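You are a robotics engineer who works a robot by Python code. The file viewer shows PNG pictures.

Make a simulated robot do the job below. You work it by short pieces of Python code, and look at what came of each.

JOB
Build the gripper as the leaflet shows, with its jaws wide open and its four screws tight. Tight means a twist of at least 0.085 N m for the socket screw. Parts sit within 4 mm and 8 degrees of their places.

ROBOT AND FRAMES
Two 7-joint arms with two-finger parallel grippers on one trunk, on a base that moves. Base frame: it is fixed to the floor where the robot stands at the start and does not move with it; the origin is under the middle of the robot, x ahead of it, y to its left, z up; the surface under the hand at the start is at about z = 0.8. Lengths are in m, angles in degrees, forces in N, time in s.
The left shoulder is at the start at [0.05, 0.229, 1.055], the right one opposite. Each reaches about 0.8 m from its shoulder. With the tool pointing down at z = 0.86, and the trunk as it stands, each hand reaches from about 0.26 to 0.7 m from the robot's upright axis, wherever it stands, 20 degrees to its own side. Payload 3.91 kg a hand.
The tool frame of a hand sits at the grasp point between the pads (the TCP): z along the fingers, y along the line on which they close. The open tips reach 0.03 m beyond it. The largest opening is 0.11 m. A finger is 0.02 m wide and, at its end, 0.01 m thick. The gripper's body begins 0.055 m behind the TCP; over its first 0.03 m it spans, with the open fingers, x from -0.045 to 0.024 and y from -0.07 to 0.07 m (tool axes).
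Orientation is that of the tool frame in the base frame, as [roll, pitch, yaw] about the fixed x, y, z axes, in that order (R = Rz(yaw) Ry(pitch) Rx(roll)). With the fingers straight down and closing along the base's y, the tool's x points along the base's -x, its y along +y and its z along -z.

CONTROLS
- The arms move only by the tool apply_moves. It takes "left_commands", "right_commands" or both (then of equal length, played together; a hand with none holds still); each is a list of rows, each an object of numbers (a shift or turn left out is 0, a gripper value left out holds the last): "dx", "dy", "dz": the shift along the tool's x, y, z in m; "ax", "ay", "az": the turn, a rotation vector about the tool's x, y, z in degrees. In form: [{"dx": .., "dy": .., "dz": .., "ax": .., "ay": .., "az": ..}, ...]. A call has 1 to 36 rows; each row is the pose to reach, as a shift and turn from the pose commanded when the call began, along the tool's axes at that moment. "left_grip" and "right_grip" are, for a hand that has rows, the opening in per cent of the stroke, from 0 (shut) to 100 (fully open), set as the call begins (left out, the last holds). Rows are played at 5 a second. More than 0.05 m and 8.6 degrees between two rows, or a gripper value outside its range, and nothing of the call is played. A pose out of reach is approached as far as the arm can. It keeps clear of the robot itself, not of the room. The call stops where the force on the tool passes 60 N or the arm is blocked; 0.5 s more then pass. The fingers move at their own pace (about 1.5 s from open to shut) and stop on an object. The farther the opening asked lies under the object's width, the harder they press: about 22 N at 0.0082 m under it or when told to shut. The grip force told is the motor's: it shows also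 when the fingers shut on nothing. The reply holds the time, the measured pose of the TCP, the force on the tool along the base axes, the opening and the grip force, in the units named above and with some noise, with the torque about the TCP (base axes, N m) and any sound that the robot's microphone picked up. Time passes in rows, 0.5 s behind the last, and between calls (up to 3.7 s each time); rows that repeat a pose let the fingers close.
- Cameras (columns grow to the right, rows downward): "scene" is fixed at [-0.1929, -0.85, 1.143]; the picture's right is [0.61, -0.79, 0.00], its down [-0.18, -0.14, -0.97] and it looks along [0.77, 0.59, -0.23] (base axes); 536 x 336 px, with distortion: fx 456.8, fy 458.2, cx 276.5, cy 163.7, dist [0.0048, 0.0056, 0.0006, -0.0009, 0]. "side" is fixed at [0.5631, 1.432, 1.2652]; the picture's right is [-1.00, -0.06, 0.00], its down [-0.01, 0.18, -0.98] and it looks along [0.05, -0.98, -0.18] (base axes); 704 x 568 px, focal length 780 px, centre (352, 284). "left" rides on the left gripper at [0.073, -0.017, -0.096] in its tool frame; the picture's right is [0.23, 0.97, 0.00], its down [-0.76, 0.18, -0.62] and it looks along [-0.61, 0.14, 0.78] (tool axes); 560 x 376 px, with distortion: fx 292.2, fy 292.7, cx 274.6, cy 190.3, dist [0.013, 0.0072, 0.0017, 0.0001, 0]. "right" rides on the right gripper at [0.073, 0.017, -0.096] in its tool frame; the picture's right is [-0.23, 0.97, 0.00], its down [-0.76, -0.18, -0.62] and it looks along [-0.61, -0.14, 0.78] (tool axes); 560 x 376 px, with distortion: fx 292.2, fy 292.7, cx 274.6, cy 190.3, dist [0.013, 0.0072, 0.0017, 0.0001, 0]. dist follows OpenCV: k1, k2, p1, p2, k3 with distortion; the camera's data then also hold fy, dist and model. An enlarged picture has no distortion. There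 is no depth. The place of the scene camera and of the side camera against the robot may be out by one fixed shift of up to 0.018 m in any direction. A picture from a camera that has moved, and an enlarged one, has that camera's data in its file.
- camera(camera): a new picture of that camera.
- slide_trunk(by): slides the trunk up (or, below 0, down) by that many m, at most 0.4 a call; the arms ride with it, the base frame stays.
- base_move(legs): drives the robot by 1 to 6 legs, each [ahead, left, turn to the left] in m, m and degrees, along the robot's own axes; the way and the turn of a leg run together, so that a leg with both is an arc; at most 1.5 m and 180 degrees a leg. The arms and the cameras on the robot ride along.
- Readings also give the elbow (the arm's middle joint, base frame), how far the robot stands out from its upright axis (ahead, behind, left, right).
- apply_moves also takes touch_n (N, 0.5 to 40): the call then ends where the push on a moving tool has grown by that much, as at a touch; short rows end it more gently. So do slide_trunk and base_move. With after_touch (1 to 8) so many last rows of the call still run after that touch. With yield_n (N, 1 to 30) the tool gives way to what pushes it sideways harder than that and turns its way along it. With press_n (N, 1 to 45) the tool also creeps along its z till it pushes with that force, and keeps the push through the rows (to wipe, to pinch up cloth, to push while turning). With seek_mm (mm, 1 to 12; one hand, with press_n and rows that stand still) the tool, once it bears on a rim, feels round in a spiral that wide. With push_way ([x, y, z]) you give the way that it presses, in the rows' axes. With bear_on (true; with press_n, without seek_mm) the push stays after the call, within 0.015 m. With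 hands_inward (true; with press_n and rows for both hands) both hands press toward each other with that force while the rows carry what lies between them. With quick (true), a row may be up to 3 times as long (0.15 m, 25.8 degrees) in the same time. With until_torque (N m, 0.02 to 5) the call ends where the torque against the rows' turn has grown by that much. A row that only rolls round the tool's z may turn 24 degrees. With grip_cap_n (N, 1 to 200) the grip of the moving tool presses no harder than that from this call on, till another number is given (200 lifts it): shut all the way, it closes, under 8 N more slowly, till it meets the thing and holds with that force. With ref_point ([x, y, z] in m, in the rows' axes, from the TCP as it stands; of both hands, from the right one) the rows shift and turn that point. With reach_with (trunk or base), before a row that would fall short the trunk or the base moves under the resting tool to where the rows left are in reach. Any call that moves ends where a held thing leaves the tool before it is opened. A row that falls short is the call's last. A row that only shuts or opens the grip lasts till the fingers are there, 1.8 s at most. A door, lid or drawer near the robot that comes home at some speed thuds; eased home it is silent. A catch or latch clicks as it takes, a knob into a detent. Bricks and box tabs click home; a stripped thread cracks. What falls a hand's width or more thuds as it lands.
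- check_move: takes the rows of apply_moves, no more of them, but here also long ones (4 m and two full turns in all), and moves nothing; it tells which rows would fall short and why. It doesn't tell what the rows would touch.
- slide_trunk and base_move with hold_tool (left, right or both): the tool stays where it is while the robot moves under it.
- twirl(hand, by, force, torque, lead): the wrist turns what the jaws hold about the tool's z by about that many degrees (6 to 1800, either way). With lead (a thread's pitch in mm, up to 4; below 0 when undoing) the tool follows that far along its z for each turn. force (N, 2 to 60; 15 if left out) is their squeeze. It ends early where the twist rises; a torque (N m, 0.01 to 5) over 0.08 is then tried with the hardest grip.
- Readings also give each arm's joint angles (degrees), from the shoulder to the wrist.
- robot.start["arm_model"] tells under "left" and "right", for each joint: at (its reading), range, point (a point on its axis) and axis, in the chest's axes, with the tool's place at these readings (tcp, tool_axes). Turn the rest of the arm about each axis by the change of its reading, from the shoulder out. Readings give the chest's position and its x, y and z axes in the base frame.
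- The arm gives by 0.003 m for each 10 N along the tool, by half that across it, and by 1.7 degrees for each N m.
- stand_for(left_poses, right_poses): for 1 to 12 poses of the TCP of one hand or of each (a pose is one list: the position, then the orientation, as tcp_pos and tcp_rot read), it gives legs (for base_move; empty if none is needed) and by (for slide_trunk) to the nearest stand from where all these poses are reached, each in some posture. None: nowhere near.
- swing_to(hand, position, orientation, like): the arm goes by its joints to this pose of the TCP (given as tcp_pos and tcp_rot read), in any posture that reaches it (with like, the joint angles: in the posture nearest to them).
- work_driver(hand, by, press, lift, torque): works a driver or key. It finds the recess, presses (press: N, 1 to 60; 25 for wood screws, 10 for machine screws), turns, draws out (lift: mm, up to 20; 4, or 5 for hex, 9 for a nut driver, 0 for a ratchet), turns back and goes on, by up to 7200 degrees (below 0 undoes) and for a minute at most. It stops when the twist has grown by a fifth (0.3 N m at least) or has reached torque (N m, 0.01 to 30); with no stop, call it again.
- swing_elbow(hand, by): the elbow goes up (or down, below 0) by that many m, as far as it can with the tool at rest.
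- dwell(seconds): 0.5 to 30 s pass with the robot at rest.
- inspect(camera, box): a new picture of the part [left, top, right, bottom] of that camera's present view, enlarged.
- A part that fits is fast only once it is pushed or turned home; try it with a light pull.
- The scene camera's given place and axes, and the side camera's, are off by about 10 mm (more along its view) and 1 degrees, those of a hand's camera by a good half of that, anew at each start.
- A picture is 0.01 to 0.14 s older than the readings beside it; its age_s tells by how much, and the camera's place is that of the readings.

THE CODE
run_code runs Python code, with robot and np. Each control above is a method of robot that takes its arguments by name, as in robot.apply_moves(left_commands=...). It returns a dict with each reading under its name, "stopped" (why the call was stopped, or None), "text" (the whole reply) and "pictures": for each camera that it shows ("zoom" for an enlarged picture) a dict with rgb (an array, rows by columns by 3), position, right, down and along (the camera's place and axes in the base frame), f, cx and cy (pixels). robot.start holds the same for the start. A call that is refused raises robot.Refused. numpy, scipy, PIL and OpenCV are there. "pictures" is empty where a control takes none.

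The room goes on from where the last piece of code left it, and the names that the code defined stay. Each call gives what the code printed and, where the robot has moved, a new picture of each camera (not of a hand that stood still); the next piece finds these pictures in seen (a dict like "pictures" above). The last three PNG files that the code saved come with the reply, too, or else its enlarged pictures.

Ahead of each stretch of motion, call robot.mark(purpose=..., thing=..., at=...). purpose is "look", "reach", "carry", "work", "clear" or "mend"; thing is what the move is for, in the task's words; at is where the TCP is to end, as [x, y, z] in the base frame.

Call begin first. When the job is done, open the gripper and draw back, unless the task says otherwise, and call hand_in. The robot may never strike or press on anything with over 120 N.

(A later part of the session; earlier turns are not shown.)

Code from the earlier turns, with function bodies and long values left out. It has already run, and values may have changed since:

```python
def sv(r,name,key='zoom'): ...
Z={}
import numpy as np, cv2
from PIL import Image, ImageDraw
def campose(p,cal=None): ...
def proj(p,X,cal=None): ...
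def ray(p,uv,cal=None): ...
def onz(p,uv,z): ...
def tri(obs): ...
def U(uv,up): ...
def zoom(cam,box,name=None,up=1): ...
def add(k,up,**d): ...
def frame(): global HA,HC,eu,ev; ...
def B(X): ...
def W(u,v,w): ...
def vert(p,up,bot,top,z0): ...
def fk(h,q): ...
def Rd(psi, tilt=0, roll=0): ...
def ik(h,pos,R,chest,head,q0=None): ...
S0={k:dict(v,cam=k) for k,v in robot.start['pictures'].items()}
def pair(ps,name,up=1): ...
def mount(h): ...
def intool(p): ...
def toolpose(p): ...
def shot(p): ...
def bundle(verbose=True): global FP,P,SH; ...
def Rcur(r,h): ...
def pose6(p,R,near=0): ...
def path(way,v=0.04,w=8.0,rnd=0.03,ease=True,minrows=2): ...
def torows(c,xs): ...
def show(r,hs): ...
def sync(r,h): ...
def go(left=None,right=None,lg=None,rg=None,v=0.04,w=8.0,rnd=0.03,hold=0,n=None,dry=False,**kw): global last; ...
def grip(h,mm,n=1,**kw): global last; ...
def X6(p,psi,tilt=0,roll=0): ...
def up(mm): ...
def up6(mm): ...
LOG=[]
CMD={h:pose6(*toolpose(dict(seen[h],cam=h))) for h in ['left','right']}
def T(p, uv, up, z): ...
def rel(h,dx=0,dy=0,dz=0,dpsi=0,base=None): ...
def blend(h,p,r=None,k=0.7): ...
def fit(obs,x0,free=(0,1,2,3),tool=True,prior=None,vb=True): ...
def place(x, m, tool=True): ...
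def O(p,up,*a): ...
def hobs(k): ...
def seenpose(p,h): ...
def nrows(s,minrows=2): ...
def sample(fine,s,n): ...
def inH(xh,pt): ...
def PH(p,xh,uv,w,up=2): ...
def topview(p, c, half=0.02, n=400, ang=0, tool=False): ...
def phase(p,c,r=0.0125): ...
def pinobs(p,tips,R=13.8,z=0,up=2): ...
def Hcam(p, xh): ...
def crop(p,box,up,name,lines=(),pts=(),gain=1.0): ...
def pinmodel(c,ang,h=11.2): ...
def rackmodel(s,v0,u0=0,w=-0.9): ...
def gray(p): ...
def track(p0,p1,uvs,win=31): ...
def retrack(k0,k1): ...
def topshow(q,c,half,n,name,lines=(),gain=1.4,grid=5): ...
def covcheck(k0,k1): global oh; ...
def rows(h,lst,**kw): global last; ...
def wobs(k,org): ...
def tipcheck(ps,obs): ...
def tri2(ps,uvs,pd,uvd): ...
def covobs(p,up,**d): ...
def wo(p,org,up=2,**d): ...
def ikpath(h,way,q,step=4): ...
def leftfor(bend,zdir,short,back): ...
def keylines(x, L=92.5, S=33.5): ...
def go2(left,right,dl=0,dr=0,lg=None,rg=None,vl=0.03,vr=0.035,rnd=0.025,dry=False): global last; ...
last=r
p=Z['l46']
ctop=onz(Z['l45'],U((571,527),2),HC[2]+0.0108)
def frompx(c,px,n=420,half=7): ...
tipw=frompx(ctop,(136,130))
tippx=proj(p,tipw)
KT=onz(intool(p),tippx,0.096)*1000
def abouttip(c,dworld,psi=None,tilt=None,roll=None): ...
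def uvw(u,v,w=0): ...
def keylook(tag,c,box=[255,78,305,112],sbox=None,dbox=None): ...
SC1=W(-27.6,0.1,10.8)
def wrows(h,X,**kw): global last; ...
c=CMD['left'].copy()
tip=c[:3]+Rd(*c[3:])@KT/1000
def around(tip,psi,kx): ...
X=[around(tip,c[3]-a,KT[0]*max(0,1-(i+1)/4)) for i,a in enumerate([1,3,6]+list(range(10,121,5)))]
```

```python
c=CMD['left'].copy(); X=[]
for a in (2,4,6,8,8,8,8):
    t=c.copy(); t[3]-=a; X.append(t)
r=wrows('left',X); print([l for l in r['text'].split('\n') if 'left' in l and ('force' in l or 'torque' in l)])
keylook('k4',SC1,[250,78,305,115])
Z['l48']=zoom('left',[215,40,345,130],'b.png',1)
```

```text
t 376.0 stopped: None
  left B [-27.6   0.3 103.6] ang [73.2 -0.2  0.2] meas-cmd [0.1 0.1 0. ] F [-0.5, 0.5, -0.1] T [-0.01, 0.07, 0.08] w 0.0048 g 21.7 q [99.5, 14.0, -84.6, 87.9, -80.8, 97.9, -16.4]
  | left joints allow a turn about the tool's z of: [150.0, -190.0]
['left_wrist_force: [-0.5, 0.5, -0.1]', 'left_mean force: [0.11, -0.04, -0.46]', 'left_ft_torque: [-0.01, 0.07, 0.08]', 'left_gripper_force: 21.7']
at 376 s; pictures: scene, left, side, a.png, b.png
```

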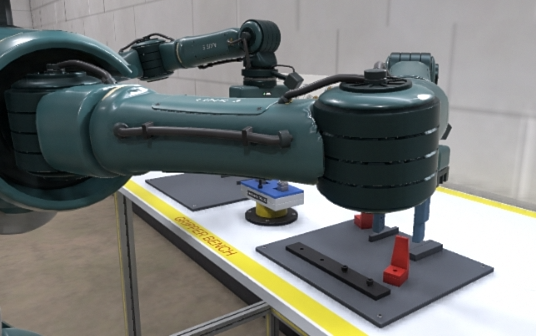

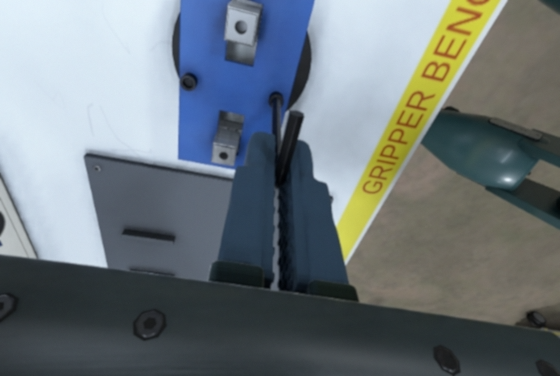

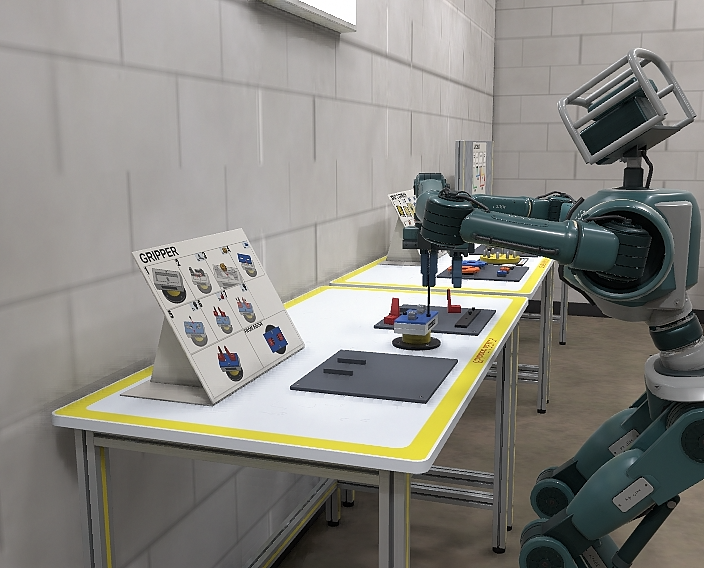

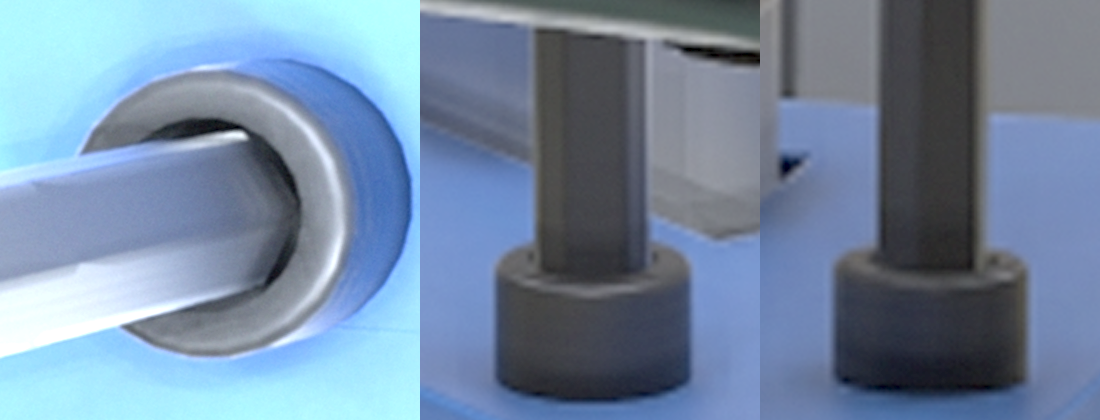

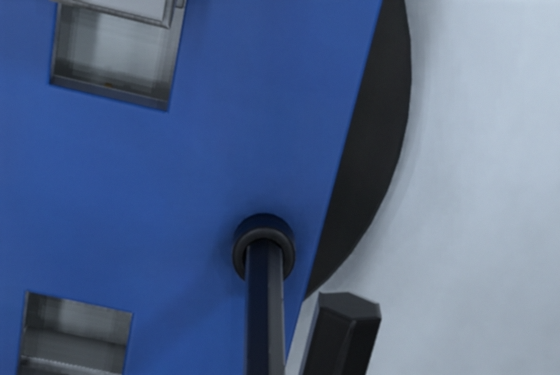

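```python
c=CMD['left'].copy(); X=[]
for a in range(2,31,2):
    t=c.copy(); t[3]-=a; X.append(t)
r=wrows('left',X,until_torque=0.14)
keylook('k5',SC1,[250,78,305,115])
Z['l49']=zoom('left',[215,40,345,130],'b.png',1)
```

```text
t 379.6 stopped: None
  left B [-27.7   0.5 103.6] ang [43.4 -0.3 -0. ] meas-cmd [0.1 0.3 0. ] F [-1.9, 0.3, 0.7] T [-0.01, 0.13, 0.22] w 0.0049 g 21.9 q [98.4, 13.9, -83.1, 88.0, -81.8, 98.9, -46.0]
  | left joints allow a turn about the tool's z of: [120.0, -220.0]
at 380 s; pictures: scene, left, side, a.png, b.png
```

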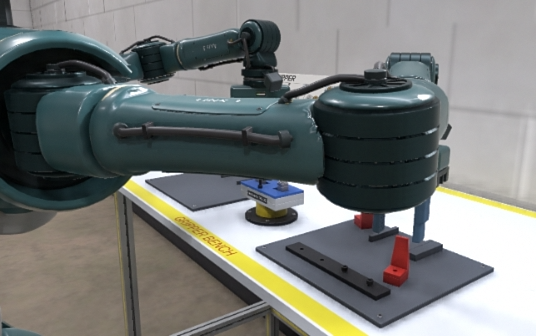

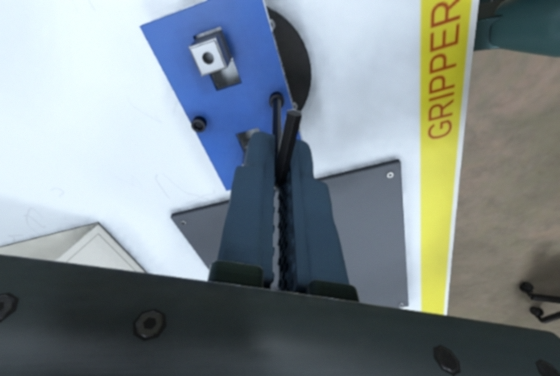

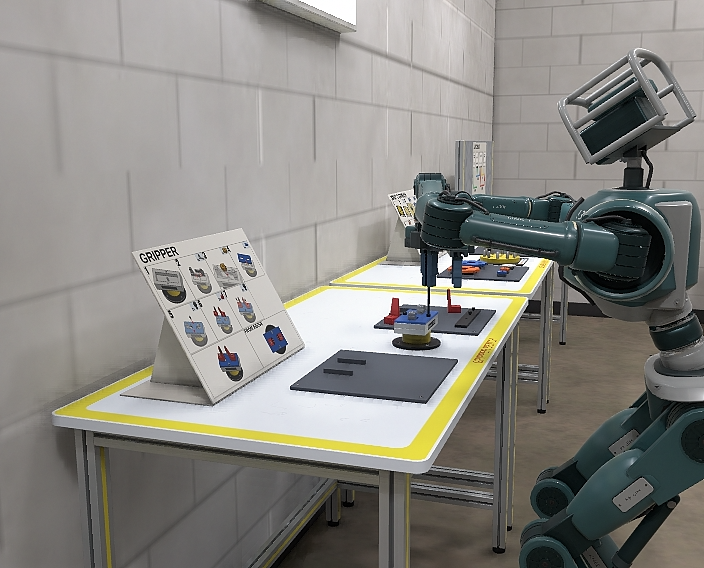

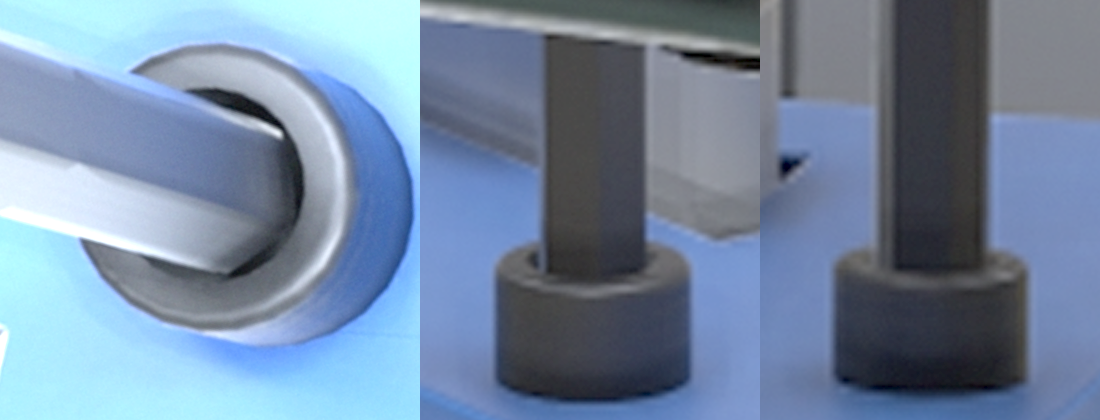

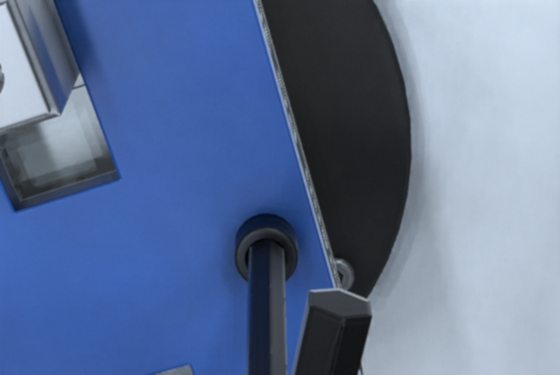

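```python
import inspect as _i
for t in LOG[-3:]: print(t[:900]); print('---')
for k in ['hm','hp','cm','cp','j1','j2','s3','s4']: print(k,B(P[k]).round(1))
print(B(CMD['left'][:3]), B(np.array(last['left_tcp_pos'])))
a=robot.camera(camera='scene')['pictures']['scene']; b=robot.camera(camera='left')['pictures']['left']; c=robot.camera(camera='side')['pictures']['side']
Image.fromarray(a['rgb']).resize((1072,672),Image.LANCZOS).save('a.png')
Image.fromarray(b['rgb']).resize((1120,752),Image.LANCZOS).save('b.png')
Image.fromarray(c['rgb']).save('c.png')
```

```text
clock: 374.6
left_tcp_pos: [0.4896, -0.2853, 0.9658]
left_tcp_rot: [179.9, -0.1, -98.8]
left_wrist_force: [0.5, 0.2, -0.1]
left_ft_torque: [0.0, 0.0, 0.01]
left_width: 0.0048
left_gripper_force: 22.1
left_joint angles: [99.9, 14.0, -85.0, 87.9, -80.5, 97.5, -8.3]
left_elbow: [0.4719, 0.0124, 1.1113]
right_tcp_pos: [0.4009, -0.6119, 0.9096]
right_tcp_rot: [179.9, 0.1, 0.6]
right_wrist_force: [-0.1, 0.3, 0.0]
right_ft_torque: [0.03, 0.03, 0.03]
right_width: 0.0479
right_gripper_force: 0.1
right_joint angles: [92.0, 64.8, -85.3, 102.0, -87.7, 96.4, 21.4]
right_elbow: [0.1167, -0.7072, 1.0672]
left joints allow a turn about the tool's z of: [160.0, -180.0]
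trunk travel left (down, up): [-0.279, 0.224]
robot x, y, heading: [0.0611, -0.1681, -15.3]
stands out: [0.549, 0.295, 0.342, 0.564]
chest position: [0.0591, -0.1691, 1.0589]
chest axes: [[0.964, -0.2657, 0.0], [0.2657, 0.964, 0.0], [0.0, 
---
clock: 376.0
left_tcp_pos: [0.4897, -0.2852, 0.9658]
left_tcp_rot: [179.8, -0.2, -106.8]
left_wrist_force: [-0.5, 0.5, -0.1]
left_mean force: [0.11, -0.04, -0.46]
left_ft_torque: [-0.01, 0.07, 0.08]
left_width: 0.0048
left_gripper_force: 21.7
left_joint angles: [99.5, 14.0, -84.6, 87.9, -80.8, 97.9, -16.4]
left_elbow: [0.4718, 0.0101, 1.1123]
right_tcp_pos: [0.4009, -0.6119, 0.9096]
right_tcp_rot: [179.9, 0.1, 0.6]
right_wrist_force: [0.4, -0.3, -0.5]
right_mean force: [-0.14, 0.1, -0.04]
right_ft_torque: [0.03, -0.03, 0.01]
right_width: 0.0479
right_gripper_force: 0.1
right_joint angles: [92.0, 64.8, -85.3, 102.0, -87.7, 96.4, 21.4]
right_elbow: [0.1167, -0.7072, 1.0672]
left joints allow a turn about the tool's z of: [150.0, -190.0]
trunk travel left (down, up): [-0.279, 0.224]
robot x, y, heading: [0.0611, -0.1681, -15.3]
stands out: [0.549, 0.295, 0.343, 0.564]
chest position: [0.059
---
clock: 379.6
left_tcp_pos: [0.4897, -0.285, 0.9658]
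left_tcp_rot: [-180.0, -0.3, -136.6]
left_wrist_force: [-1.9, 0.3, 0.7]
left_ft_torque: [-0.01, 0.13, 0.22]
left_width: 0.0049
left_gripper_force: 21.9
left_joint angles: [98.4, 13.9, -83.1, 88.0, -81.8, 98.9, -46.0]
left_elbow: [0.4728, 0.0107, 1.1062]
right_tcp_pos: [0.4008, -0.6119, 0.9096]
right_tcp_rot: [179.9, 0.1, 0.6]
right_wrist_force: [-0.5, 0.4, 0.0]
right_ft_torque: [0.0, -0.03, 0.03]
right_width: 0.0479
right_gripper_force: 0.0
right_joint angles: [92.0, 64.8, -85.3, 102.0, -87.7, 96.4, 21.4]
right_elbow: [0.1167, -0.7072, 1.0672]
left joints allow a turn about the tool's z of: [120.0, -220.0]
trunk travel left (down, up): [-0.279, 0.224]
robot x, y, heading: [0.0611, -0.1681, -15.3]
stands out: [0.549, 0.295, 0.343, 0.564]
chest position: [0.059, -0.1692, 1.0589]
chest axes: [[0.964, -0.2657, 0.0001], [0.2657, 0.964, 0.000
---
hm [-27.7  -0.1   0. ]
hp [27.4  0.  -0.1]
cm [-36.8 177.9 -49. ]
cp [-41.4 232.7 -49.1]
j1 [ 104.4 -154.9  -36.5]
j2 [ -22.  -338.3  -36.5]
s3 [ -70.3 -283.9  -38.3]
s4 [ -70.4 -333.8  -38.3]
[-2.770e+01  1.000e-01  1.036e+02] [-27.7   0.5 103.6]
at 380 s; pictures: a.png, b.png, c.png
```

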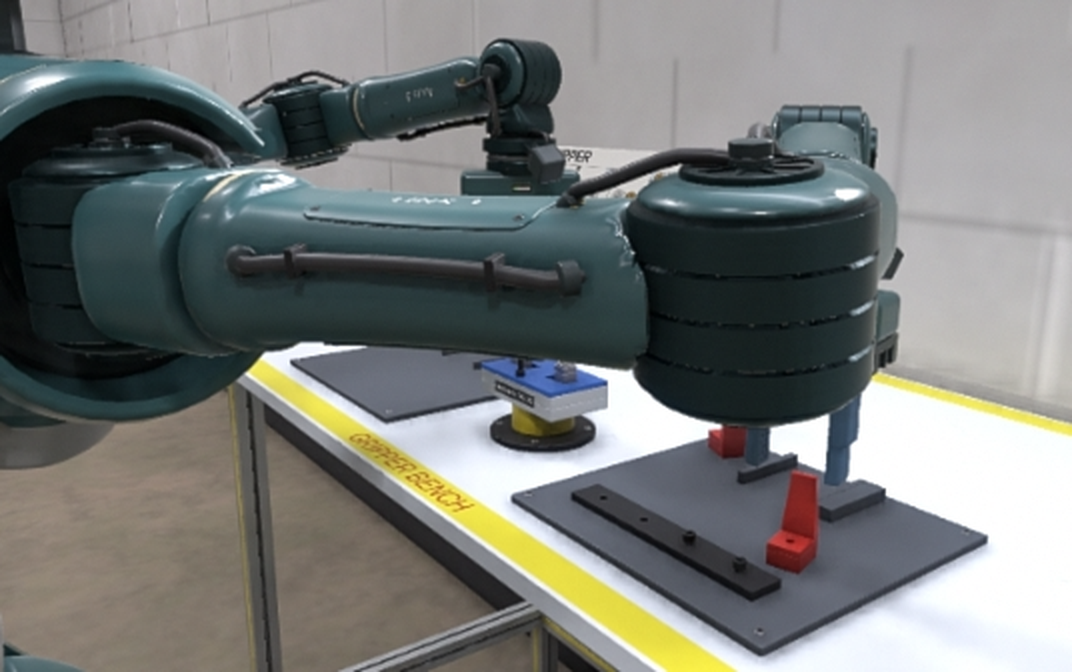

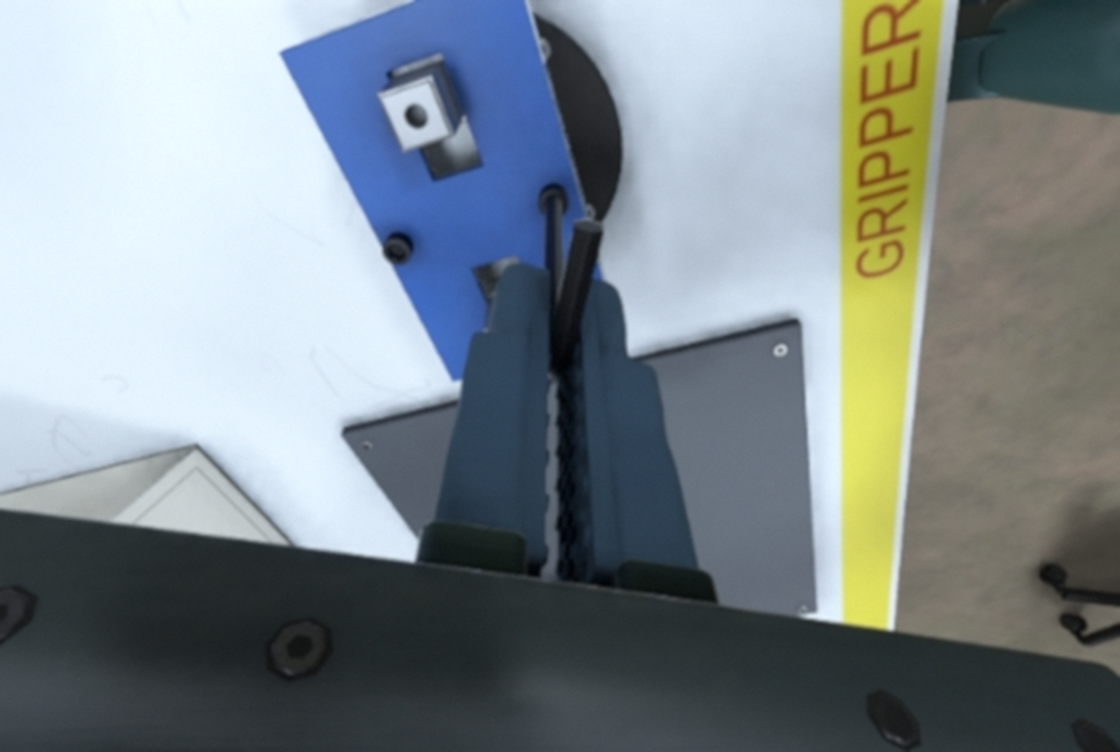

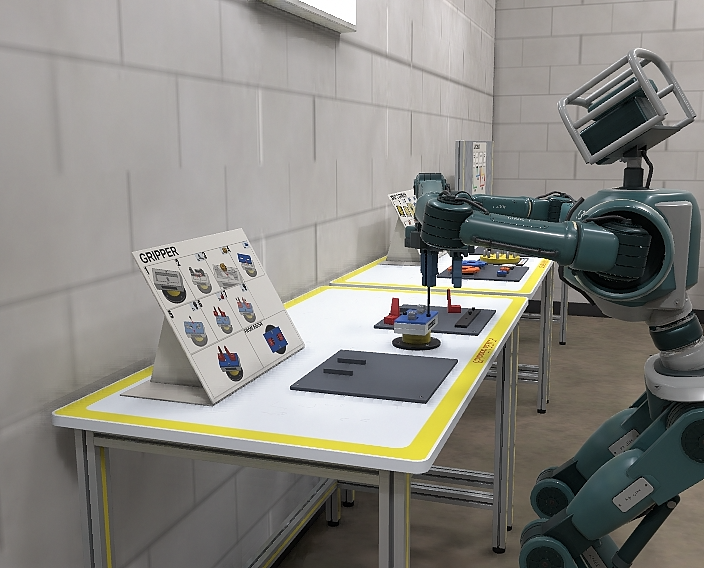

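```python
p=zoom('left',[175,108,225,141]); Z['farsock']=p
c=W(27.4,0,10.8)
print(proj(p,c), p['rgb'].shape)
u,v=proj(p,c)
im=topview(p,c,0.009,720,HA).astype(float); im=np.clip((im/np.percentile(im[200:520,200:520],98))**0.7*255,0,255).astype(np.uint8)
Image.fromarray(im).save('a.png')
Image.fromarray(np.clip((p['rgb']/255.)**0.5*255*1.2,0,255).astype(np.uint8)).save('b.png')
```

```text
[265.05033623 195.90085228] (375, 560, 3)
at 380 s; pictures: a.png, b.png
```

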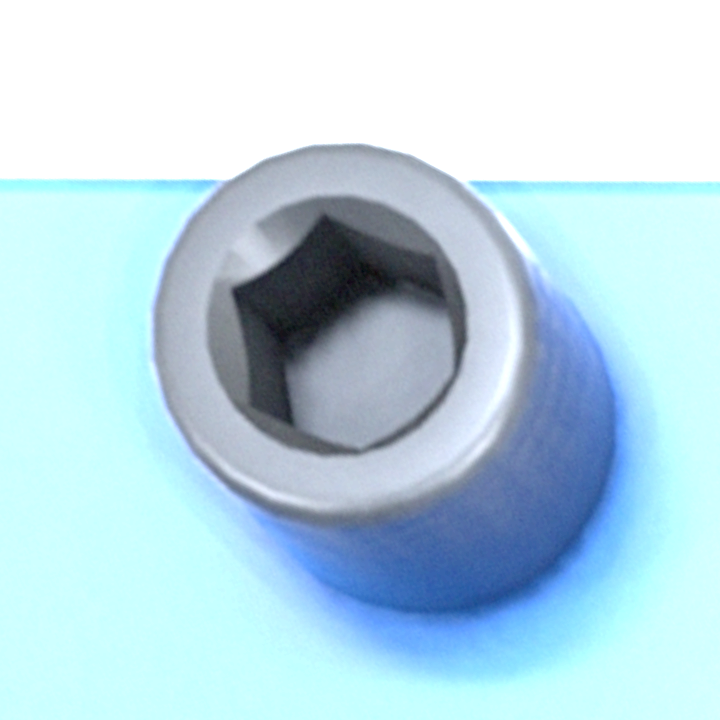

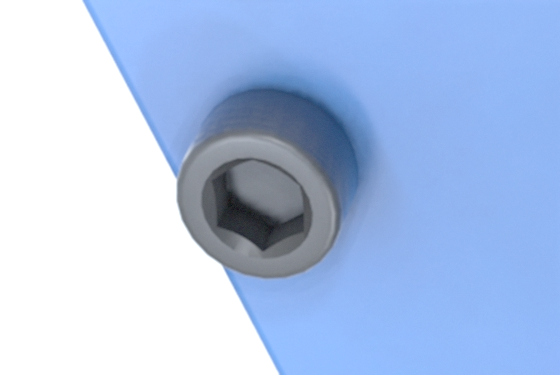

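```python
KT=np.array([-0.3,0,96.])
robot.mark(purpose='reach',thing='far cover screw, with the hex key',at=W(27.4,0.2,108.8).tolist())
c=CMD['left'].copy()
a1=c.copy(); a1[3]+=3.0
a2=a1.copy(); a2[2]+=0.003
a3=a1.copy(); a3[2]+=0.008
b0=X6(W(-20,0.2,118),47.5); b1=X6(W(0,0.2,121),50); b2=X6(W(20,0.2,118),52.0); b3=X6(W(26.6,0.2,113.5),52.5); b4=X6(W(27.4,0.2,110.5),52.5); b5=X6(W(27.4,0.2,108.8),52.5)
r=wrows('left',[a1,a2,a3,b0,b1,b2,b3,b4,b5,b5])
print(B(np.array(r['left_tcp_pos'])))
keylook('k2a',W(27.4,0,10.8),box=[250,78,305,115])
```

```text
t 381.7 stopped: None
  left B [ 28.1  -0.9 109.6] ang [52.4 -0.  -0.1] meas-cmd [ 0.3 -1.2  0.8] F [0.0, 1.7, 1.5] T [0.06, -0.02, 0.03] w 0.0046 g 22.4 q [99.2, 9.1, -84.2, 72.3, -83.5, 99.6, -48.0]
  | left joints allow a turn about the tool's z of: [120.0, -220.0]
[ 28.1  -0.9 109.6]
at 382 s; pictures: scene, left, side, a.png
```

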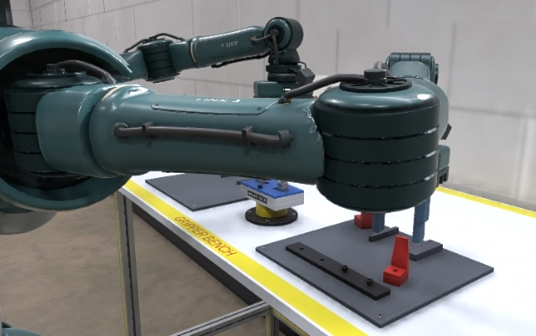

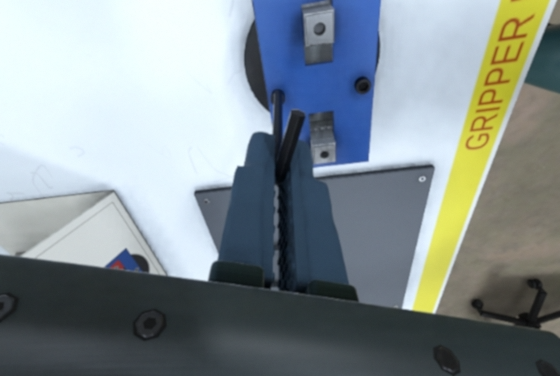

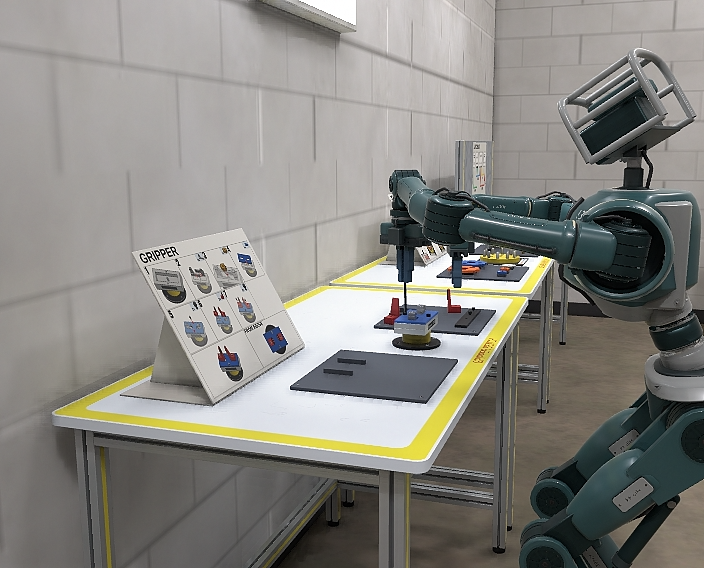

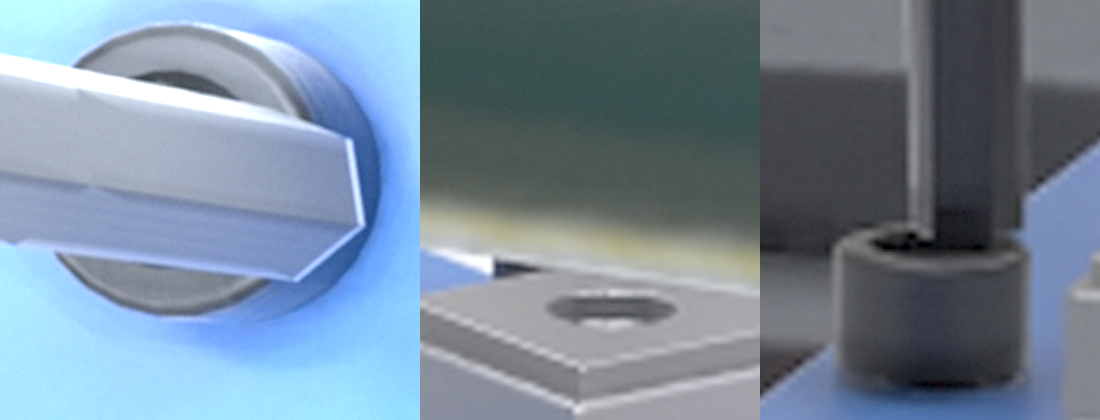

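```python
robot.mark(purpose='reach',thing='far cover screw, with the hex key',at=(CMD['left'][:3]+uvw(0.8,3.0,0)).tolist())
c=CMD['left'].copy()
r=wrows('left',[abouttip(c,uvw(0.4,1.6,0)),abouttip(c,uvw(0.8,3.0,-0.2))])
keylook('k2b',W(27.4,0,10.8),box=[250,78,305,115])
```

```text
t 382.5 stopped: None
  left B [ 28.9   0.5 111. ] ang [52.4 -0.1 -0.1] meas-cmd [-0.1 -2.8  2.4] F [-0.2, -0.7, 2.0] T [-0.1, 0.07, 0.01] w 0.0046 g 21.5 q [99.1, 9.6, -84.1, 72.4, -83.4, 99.5, -48.3]
  | left joints allow a turn about the tool's z of: [120.0, -220.0]
at 383 s; pictures: scene, side, a.png
```

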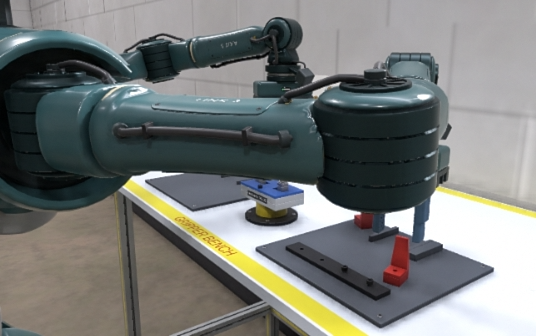

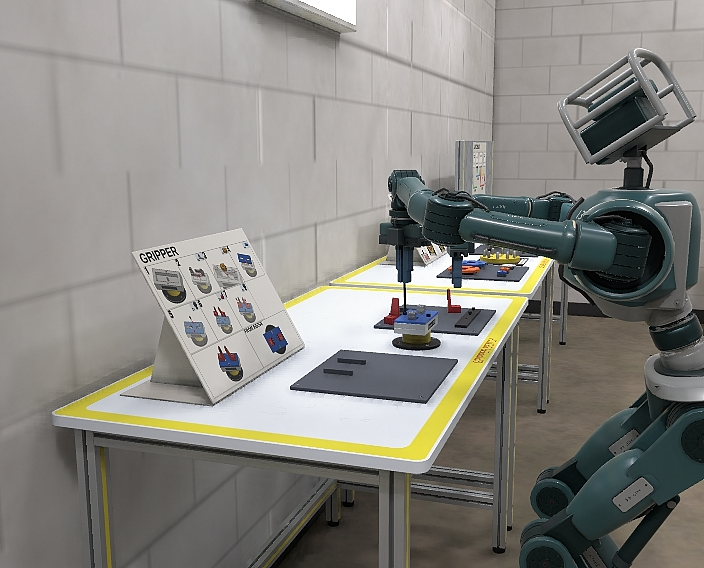

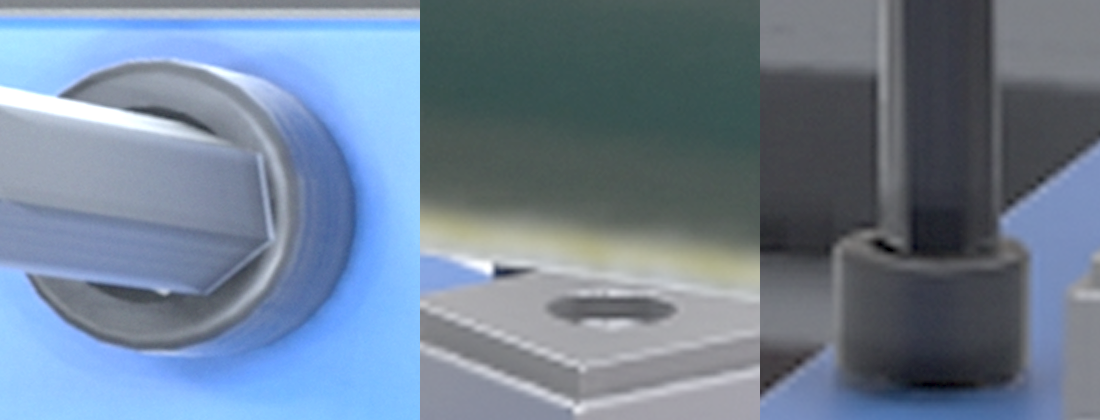

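```python
robot.mark(purpose='work',thing='hex key into the far cover screw',at=(CMD['left'][:3]+uvw(0.1,1.6,-3)).tolist())
c=CMD['left'].copy()
X=[abouttip(c,uvw(0.15*k,1.7*k,0)) for k in (0.2,0.4,0.6,0.8,0.9,1.0,1.0)]
r=wrows('left',X,press_n=2.5)
print([l for l in r['text'].split('\n') if 'press' in l or 'sank' in l or 'crept' in l])
keylook('k2c',W(27.4,0,10.8),box=[250,78,305,115])
```

```text
t 384.2 stopped: None
  left B [ 28.8   3.9 107.4] ang [52.4 -0.1  0. ] meas-cmd [ 0.1 -1.1 -1.2] F [-0.8, -1.0, 2.3] T [-0.09, 0.1, -0.06] w 0.0046 g 22.1 q [98.8, 9.9, -84.3, 72.8, -83.7, 99.2, -48.3]
  | left joints allow a turn about the tool's z of: [120.0, -220.0]
[]
at 384 s; pictures: scene, left, side, a.png
```

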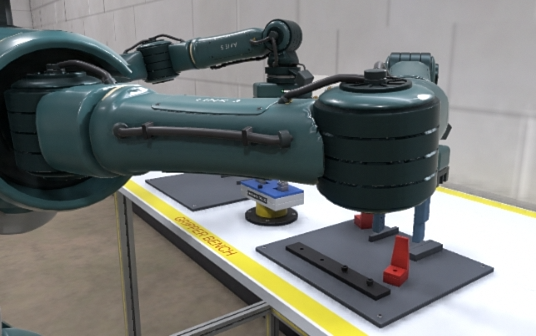

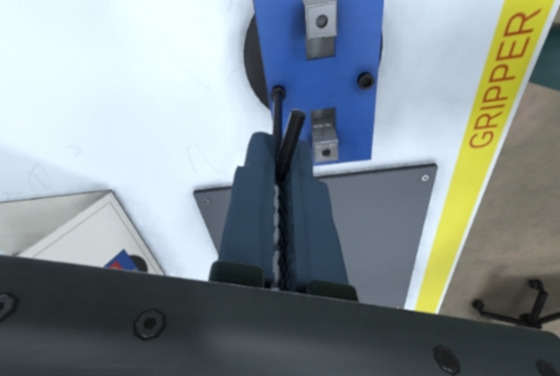

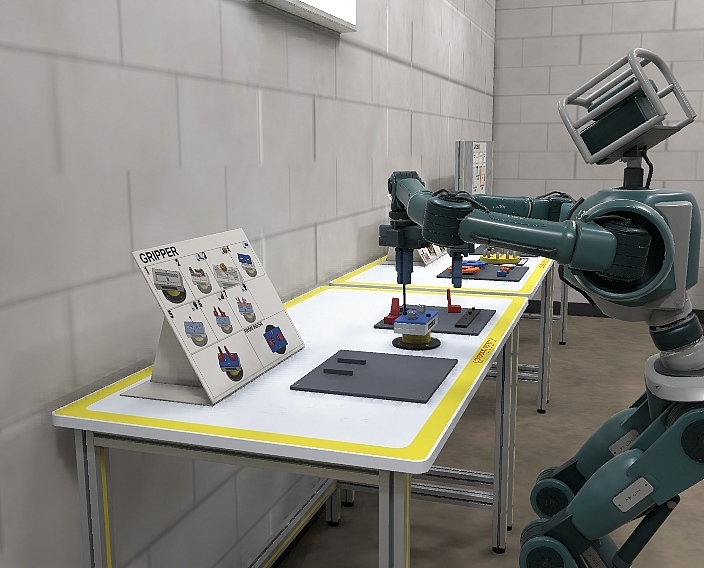

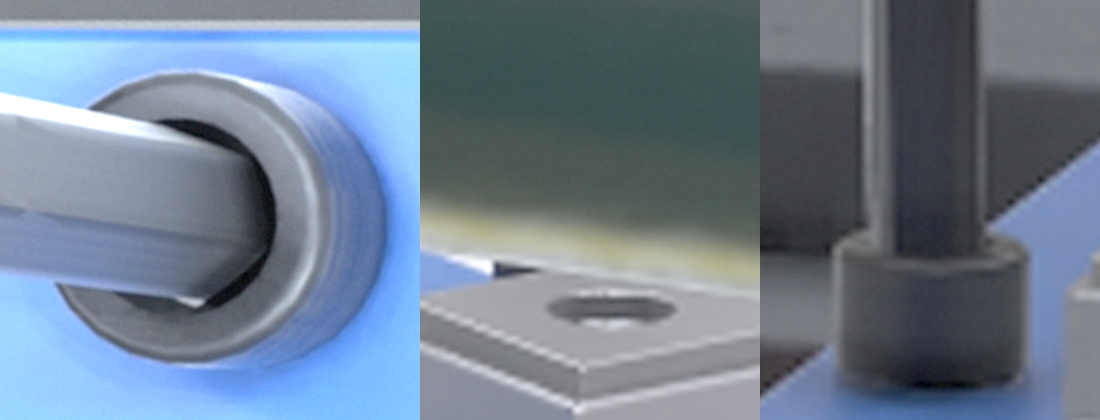

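```python
def tv2w(c,px,size=420,half=0.007):
    s=size/(2*half)
    return c+eu*(size/2-px[1])/s+ev*(size/2-px[0])/s
for tag,px in (('k2a',(281,193)),('k2b',(192,208)),('k2c',(182,216))):
    p=Z[tag]; X=tv2w(W(27.4,0,10.8),px); uv=proj(p,X)
    for z in (0.096,0.098,0.100): print(tag,z,np.round(T(p,uv,1,z),4))
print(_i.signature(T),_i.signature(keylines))
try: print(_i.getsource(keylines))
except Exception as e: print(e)
u,v=proj(S0['side'],W(27.4,0,50))
q=zoom('side',[u-45,v-36,u+45,v+36]); Image.fromarray(np.clip((q['rgb']/255.)**0.6*255,0,255).astype(np.uint8)).save('a.png')
p=zoom('left',[235,78,335,145]); Image.fromarray(np.clip((p['rgb']/255.)**0.6*255,0,255).astype(np.uint8)).resize((1120,750)).save('b.png')
```

```text
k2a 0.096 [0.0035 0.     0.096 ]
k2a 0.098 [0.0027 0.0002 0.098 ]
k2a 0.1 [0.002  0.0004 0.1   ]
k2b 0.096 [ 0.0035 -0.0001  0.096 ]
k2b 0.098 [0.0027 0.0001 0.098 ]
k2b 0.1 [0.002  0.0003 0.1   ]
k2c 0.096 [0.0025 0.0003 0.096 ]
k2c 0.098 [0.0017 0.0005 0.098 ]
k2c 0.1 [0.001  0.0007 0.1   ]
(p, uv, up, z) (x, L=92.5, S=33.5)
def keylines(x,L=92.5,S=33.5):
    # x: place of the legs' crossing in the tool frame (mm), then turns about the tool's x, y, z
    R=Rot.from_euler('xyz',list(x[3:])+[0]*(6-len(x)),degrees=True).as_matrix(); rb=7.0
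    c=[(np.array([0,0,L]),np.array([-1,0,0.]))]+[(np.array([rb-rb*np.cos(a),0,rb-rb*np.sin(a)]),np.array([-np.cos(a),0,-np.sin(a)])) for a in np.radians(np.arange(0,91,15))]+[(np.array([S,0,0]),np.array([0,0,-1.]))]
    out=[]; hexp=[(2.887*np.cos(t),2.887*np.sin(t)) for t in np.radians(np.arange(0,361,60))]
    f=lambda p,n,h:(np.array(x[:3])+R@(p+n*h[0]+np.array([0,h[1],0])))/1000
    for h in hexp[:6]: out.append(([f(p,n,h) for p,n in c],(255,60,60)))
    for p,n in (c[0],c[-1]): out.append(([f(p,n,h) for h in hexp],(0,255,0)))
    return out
at 384 s; pictures: a.png, b.png
```

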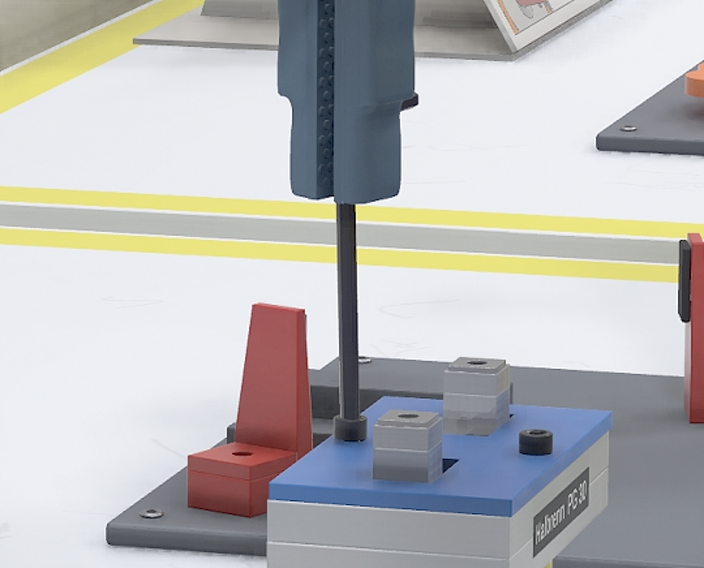

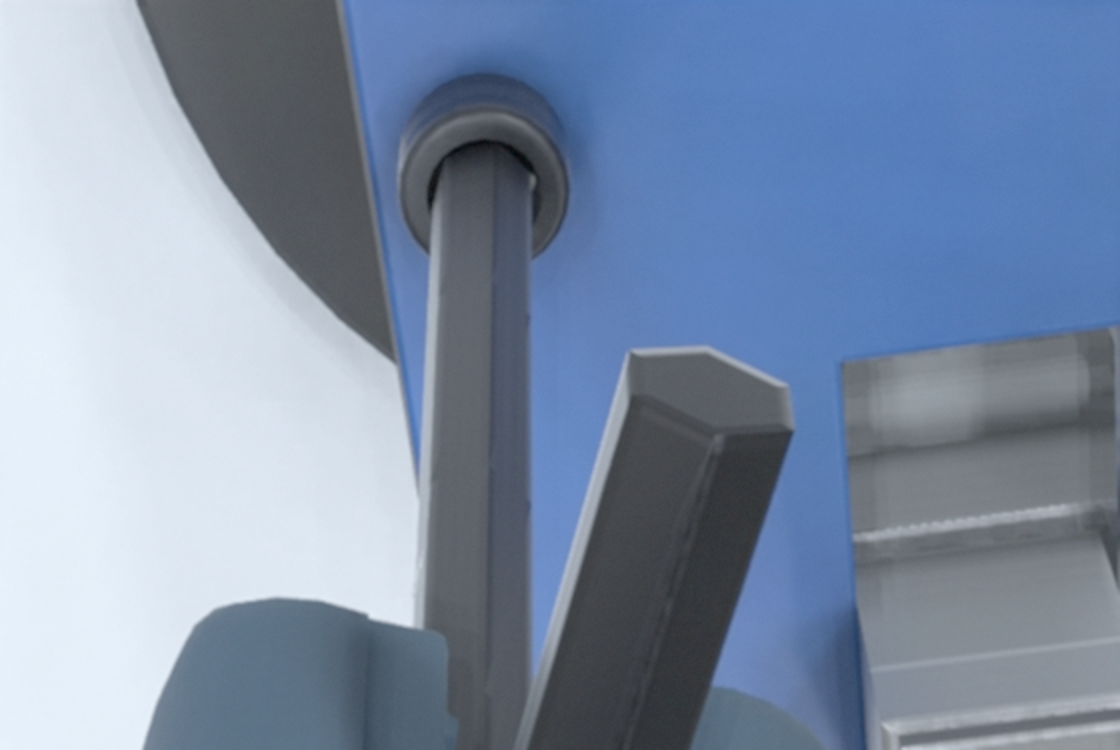

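```python
KT=np.array([3.1,0,96.8])
for t in (-1.5,1.5): print(t, (Rd(52.5,t,0)@np.array([np.sin(np.radians(1.6)),0,np.cos(np.radians(1.6))])).round(4))
tl=min((-1.5,1.5),key=lambda t:np.linalg.norm((Rd(52.5,t,0)@np.array([np.sin(np.radians(1.6)),0,np.cos(np.radians(1.6))]))[:2]))
print(tl)
robot.mark(purpose='work',thing='tighten the far cover screw',at=CMD['left'][:3].tolist())
c=CMD['left'].copy()
X=[abouttip(c,uvw(-0.1,-0.5,0)*min(1,k/2),psi=52.5-5*k,tilt=tl*min(1,k/3)) for k in range(1,15)]
r=wrows('left',X,press_n=5,until_torque=0.15)
print(r['text'][:600])
```

```text
-1.5 [-0.0329 -0.0429 -0.9985]
1.5 [-0.0011 -0.0014 -1.    ]
1.5
t 387.5 stopped: None
  left B [ 27.9   1.  105.2] ang [-17.4   1.4  -0.2] meas-cmd [ 0.1 -0.5 -2.2] F [-0.8, 0.3, 5.8] T [-0.03, 0.03, 0.0] w 0.0046 g 21.7 q [97.8, 10.0, -82.8, 74.3, -86.0, 99.4, -116.9]
  | left joints allow a turn about the tool's z of: [50.0, -290.0]
clock: 387.5
left_tcp_pos: [0.5433, -0.2998, 0.9674]
left_tcp_rot: [-179.8, 1.4, 162.6]
left_wrist_force: [-0.8, 0.3, 5.8]
left_ft_torque: [-0.03, 0.03, 0.0]
left_width: 0.0046
left_gripper_force: 21.7
left_joint angles: [97.8, 10.0, -82.8, 74.3, -86.0, 99.4, -116.9]
left_elbow: [0.4698, -0.0108, 1.1044]
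right_tcp_pos: [0.4007, -0.6119, 0.9097]
right_tcp_rot: [179.9, 0.1, 0.6]
right_wrist_force: [0.3, 0.1, 0.2]
right_ft_torque: [0.03, 0.03, 0.0]
right_width: 0.0479
right_gripper_force: 0.1
right_joint angles: [92.0, 64.8, -85.3, 102.1, -87.7, 96.4, 21.4]
right_elbow: [0.1167, -0.7072, 1.0672]
at 388 s; pictures: scene, left, side
```

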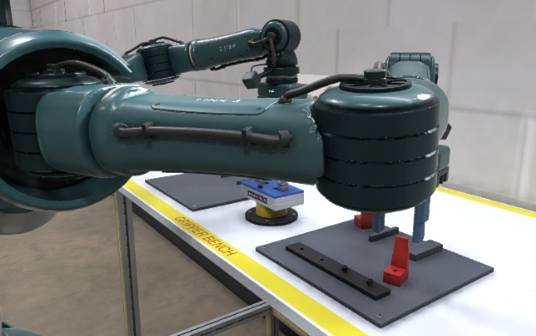

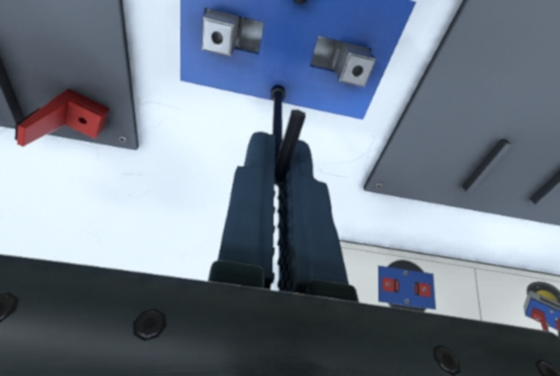

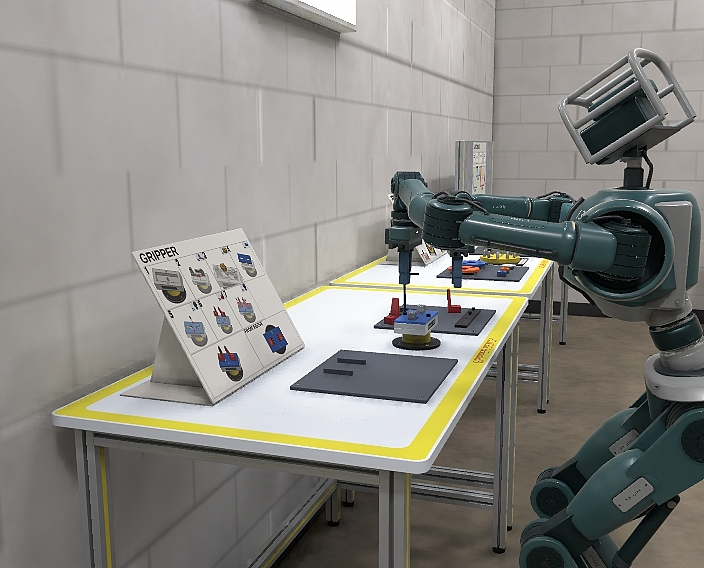

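```python
keylook('k2d',W(27.4,0,10.8),box=[250,78,305,115])
ims=[]
for cc in (W(27.4,0,7),W(-27.6,0,7)):
    u,v=proj(S0['side'],cc); q=zoom('side',[u-7,v-6,u+7,v+6]); ims.append(np.clip((q['rgb']/255.)**0.5*255,0,255).astype(np.uint8))
Image.fromarray(np.concatenate(ims,1)).save('b.png')
```

```text
at 388 s; pictures: a.png, b.png
```

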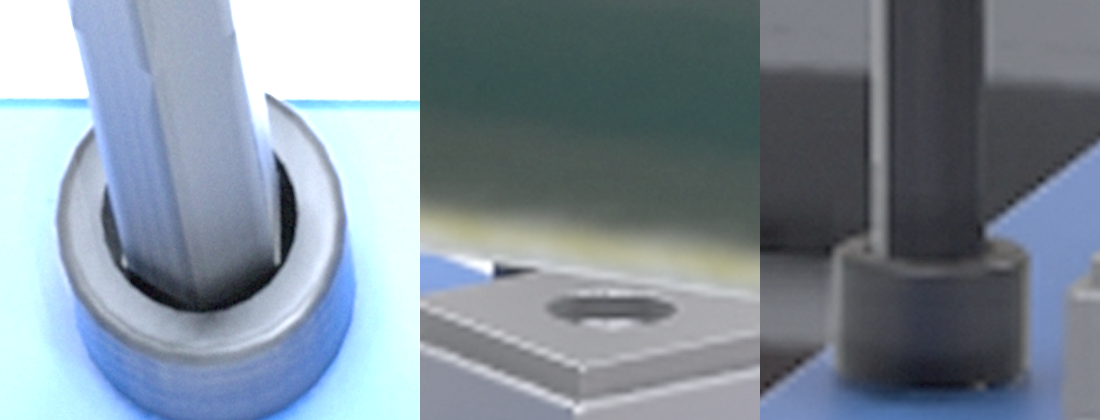

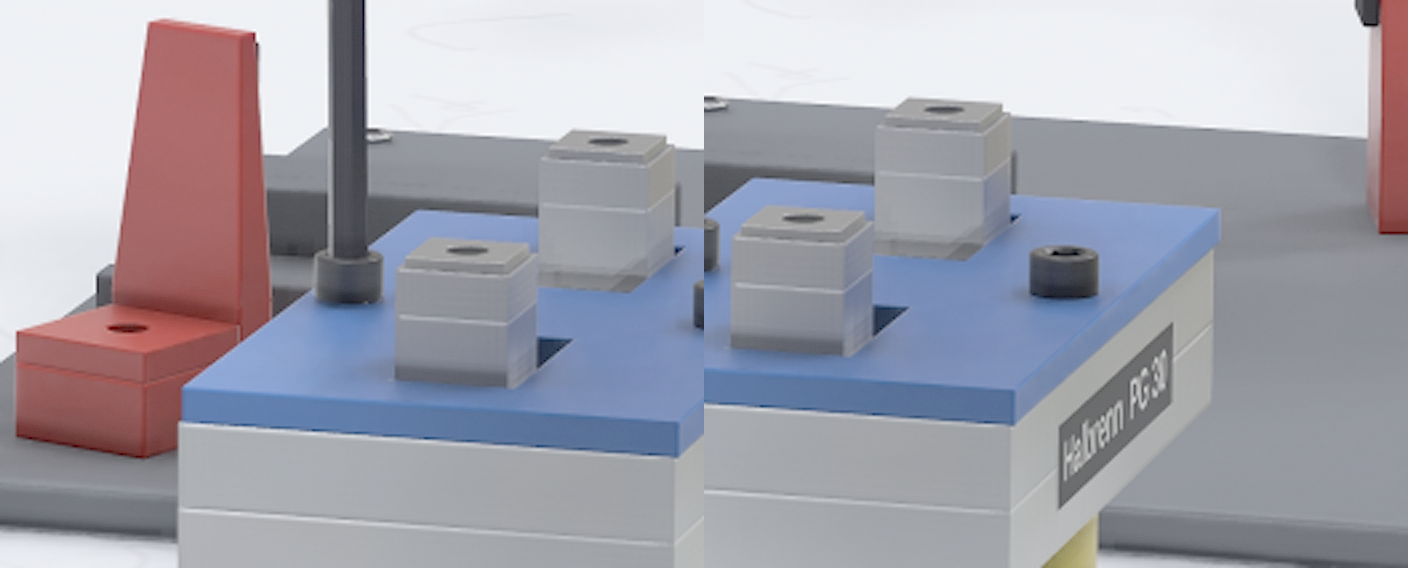

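```python
c=CMD['left'].copy()
X=[abouttip(c,uvw(0,0,0),psi=c[3]-4.6*k) for k in range(1,11)]
r=wrows('left',X+[X[-1]]*2,press_n=5,until_torque=0.18)
print(r['text'][:400])
```

```text
t 390.1 stopped: None
  left B [ 27.6   1.3 105. ] ang [-63.1   1.9  -0.1] meas-cmd [ 0.2  0.1 -0.2] F [0.1, -0.4, 4.3] T [-0.02, 0.1, -0.02] w 0.0046 g 22.2 q [96.9, 10.5, -81.5, 74.6, -86.4, 99.4, -162.9]
  | left joints allow a turn about the tool's z of: [0.0, -340.0]
clock: 390.1
left_tcp_pos: [0.5431, -0.2995, 0.9672]
left_tcp_rot: [-179.9, 1.9, 116.9]
left_wrist_force: [0.1, -0.4, 4.3]
left_mean force: [-0.72, -0.16, 4.24]
left_ft_torque: [-0.02, 0.1, -0.02]
left_width: 0.0046
left_gripper_force: 22.2
left_joint angles: [96.9, 10.5, -81.5, 74.6, -86.4, 99.4, -162.9]
left_elbow: [0.4725, -0.0093, 1.0995]
right_tcp_pos: [0.4007, -0.6117, 0.9098]
right_tcp_rot:
at 390 s; pictures: scene, left, side
```

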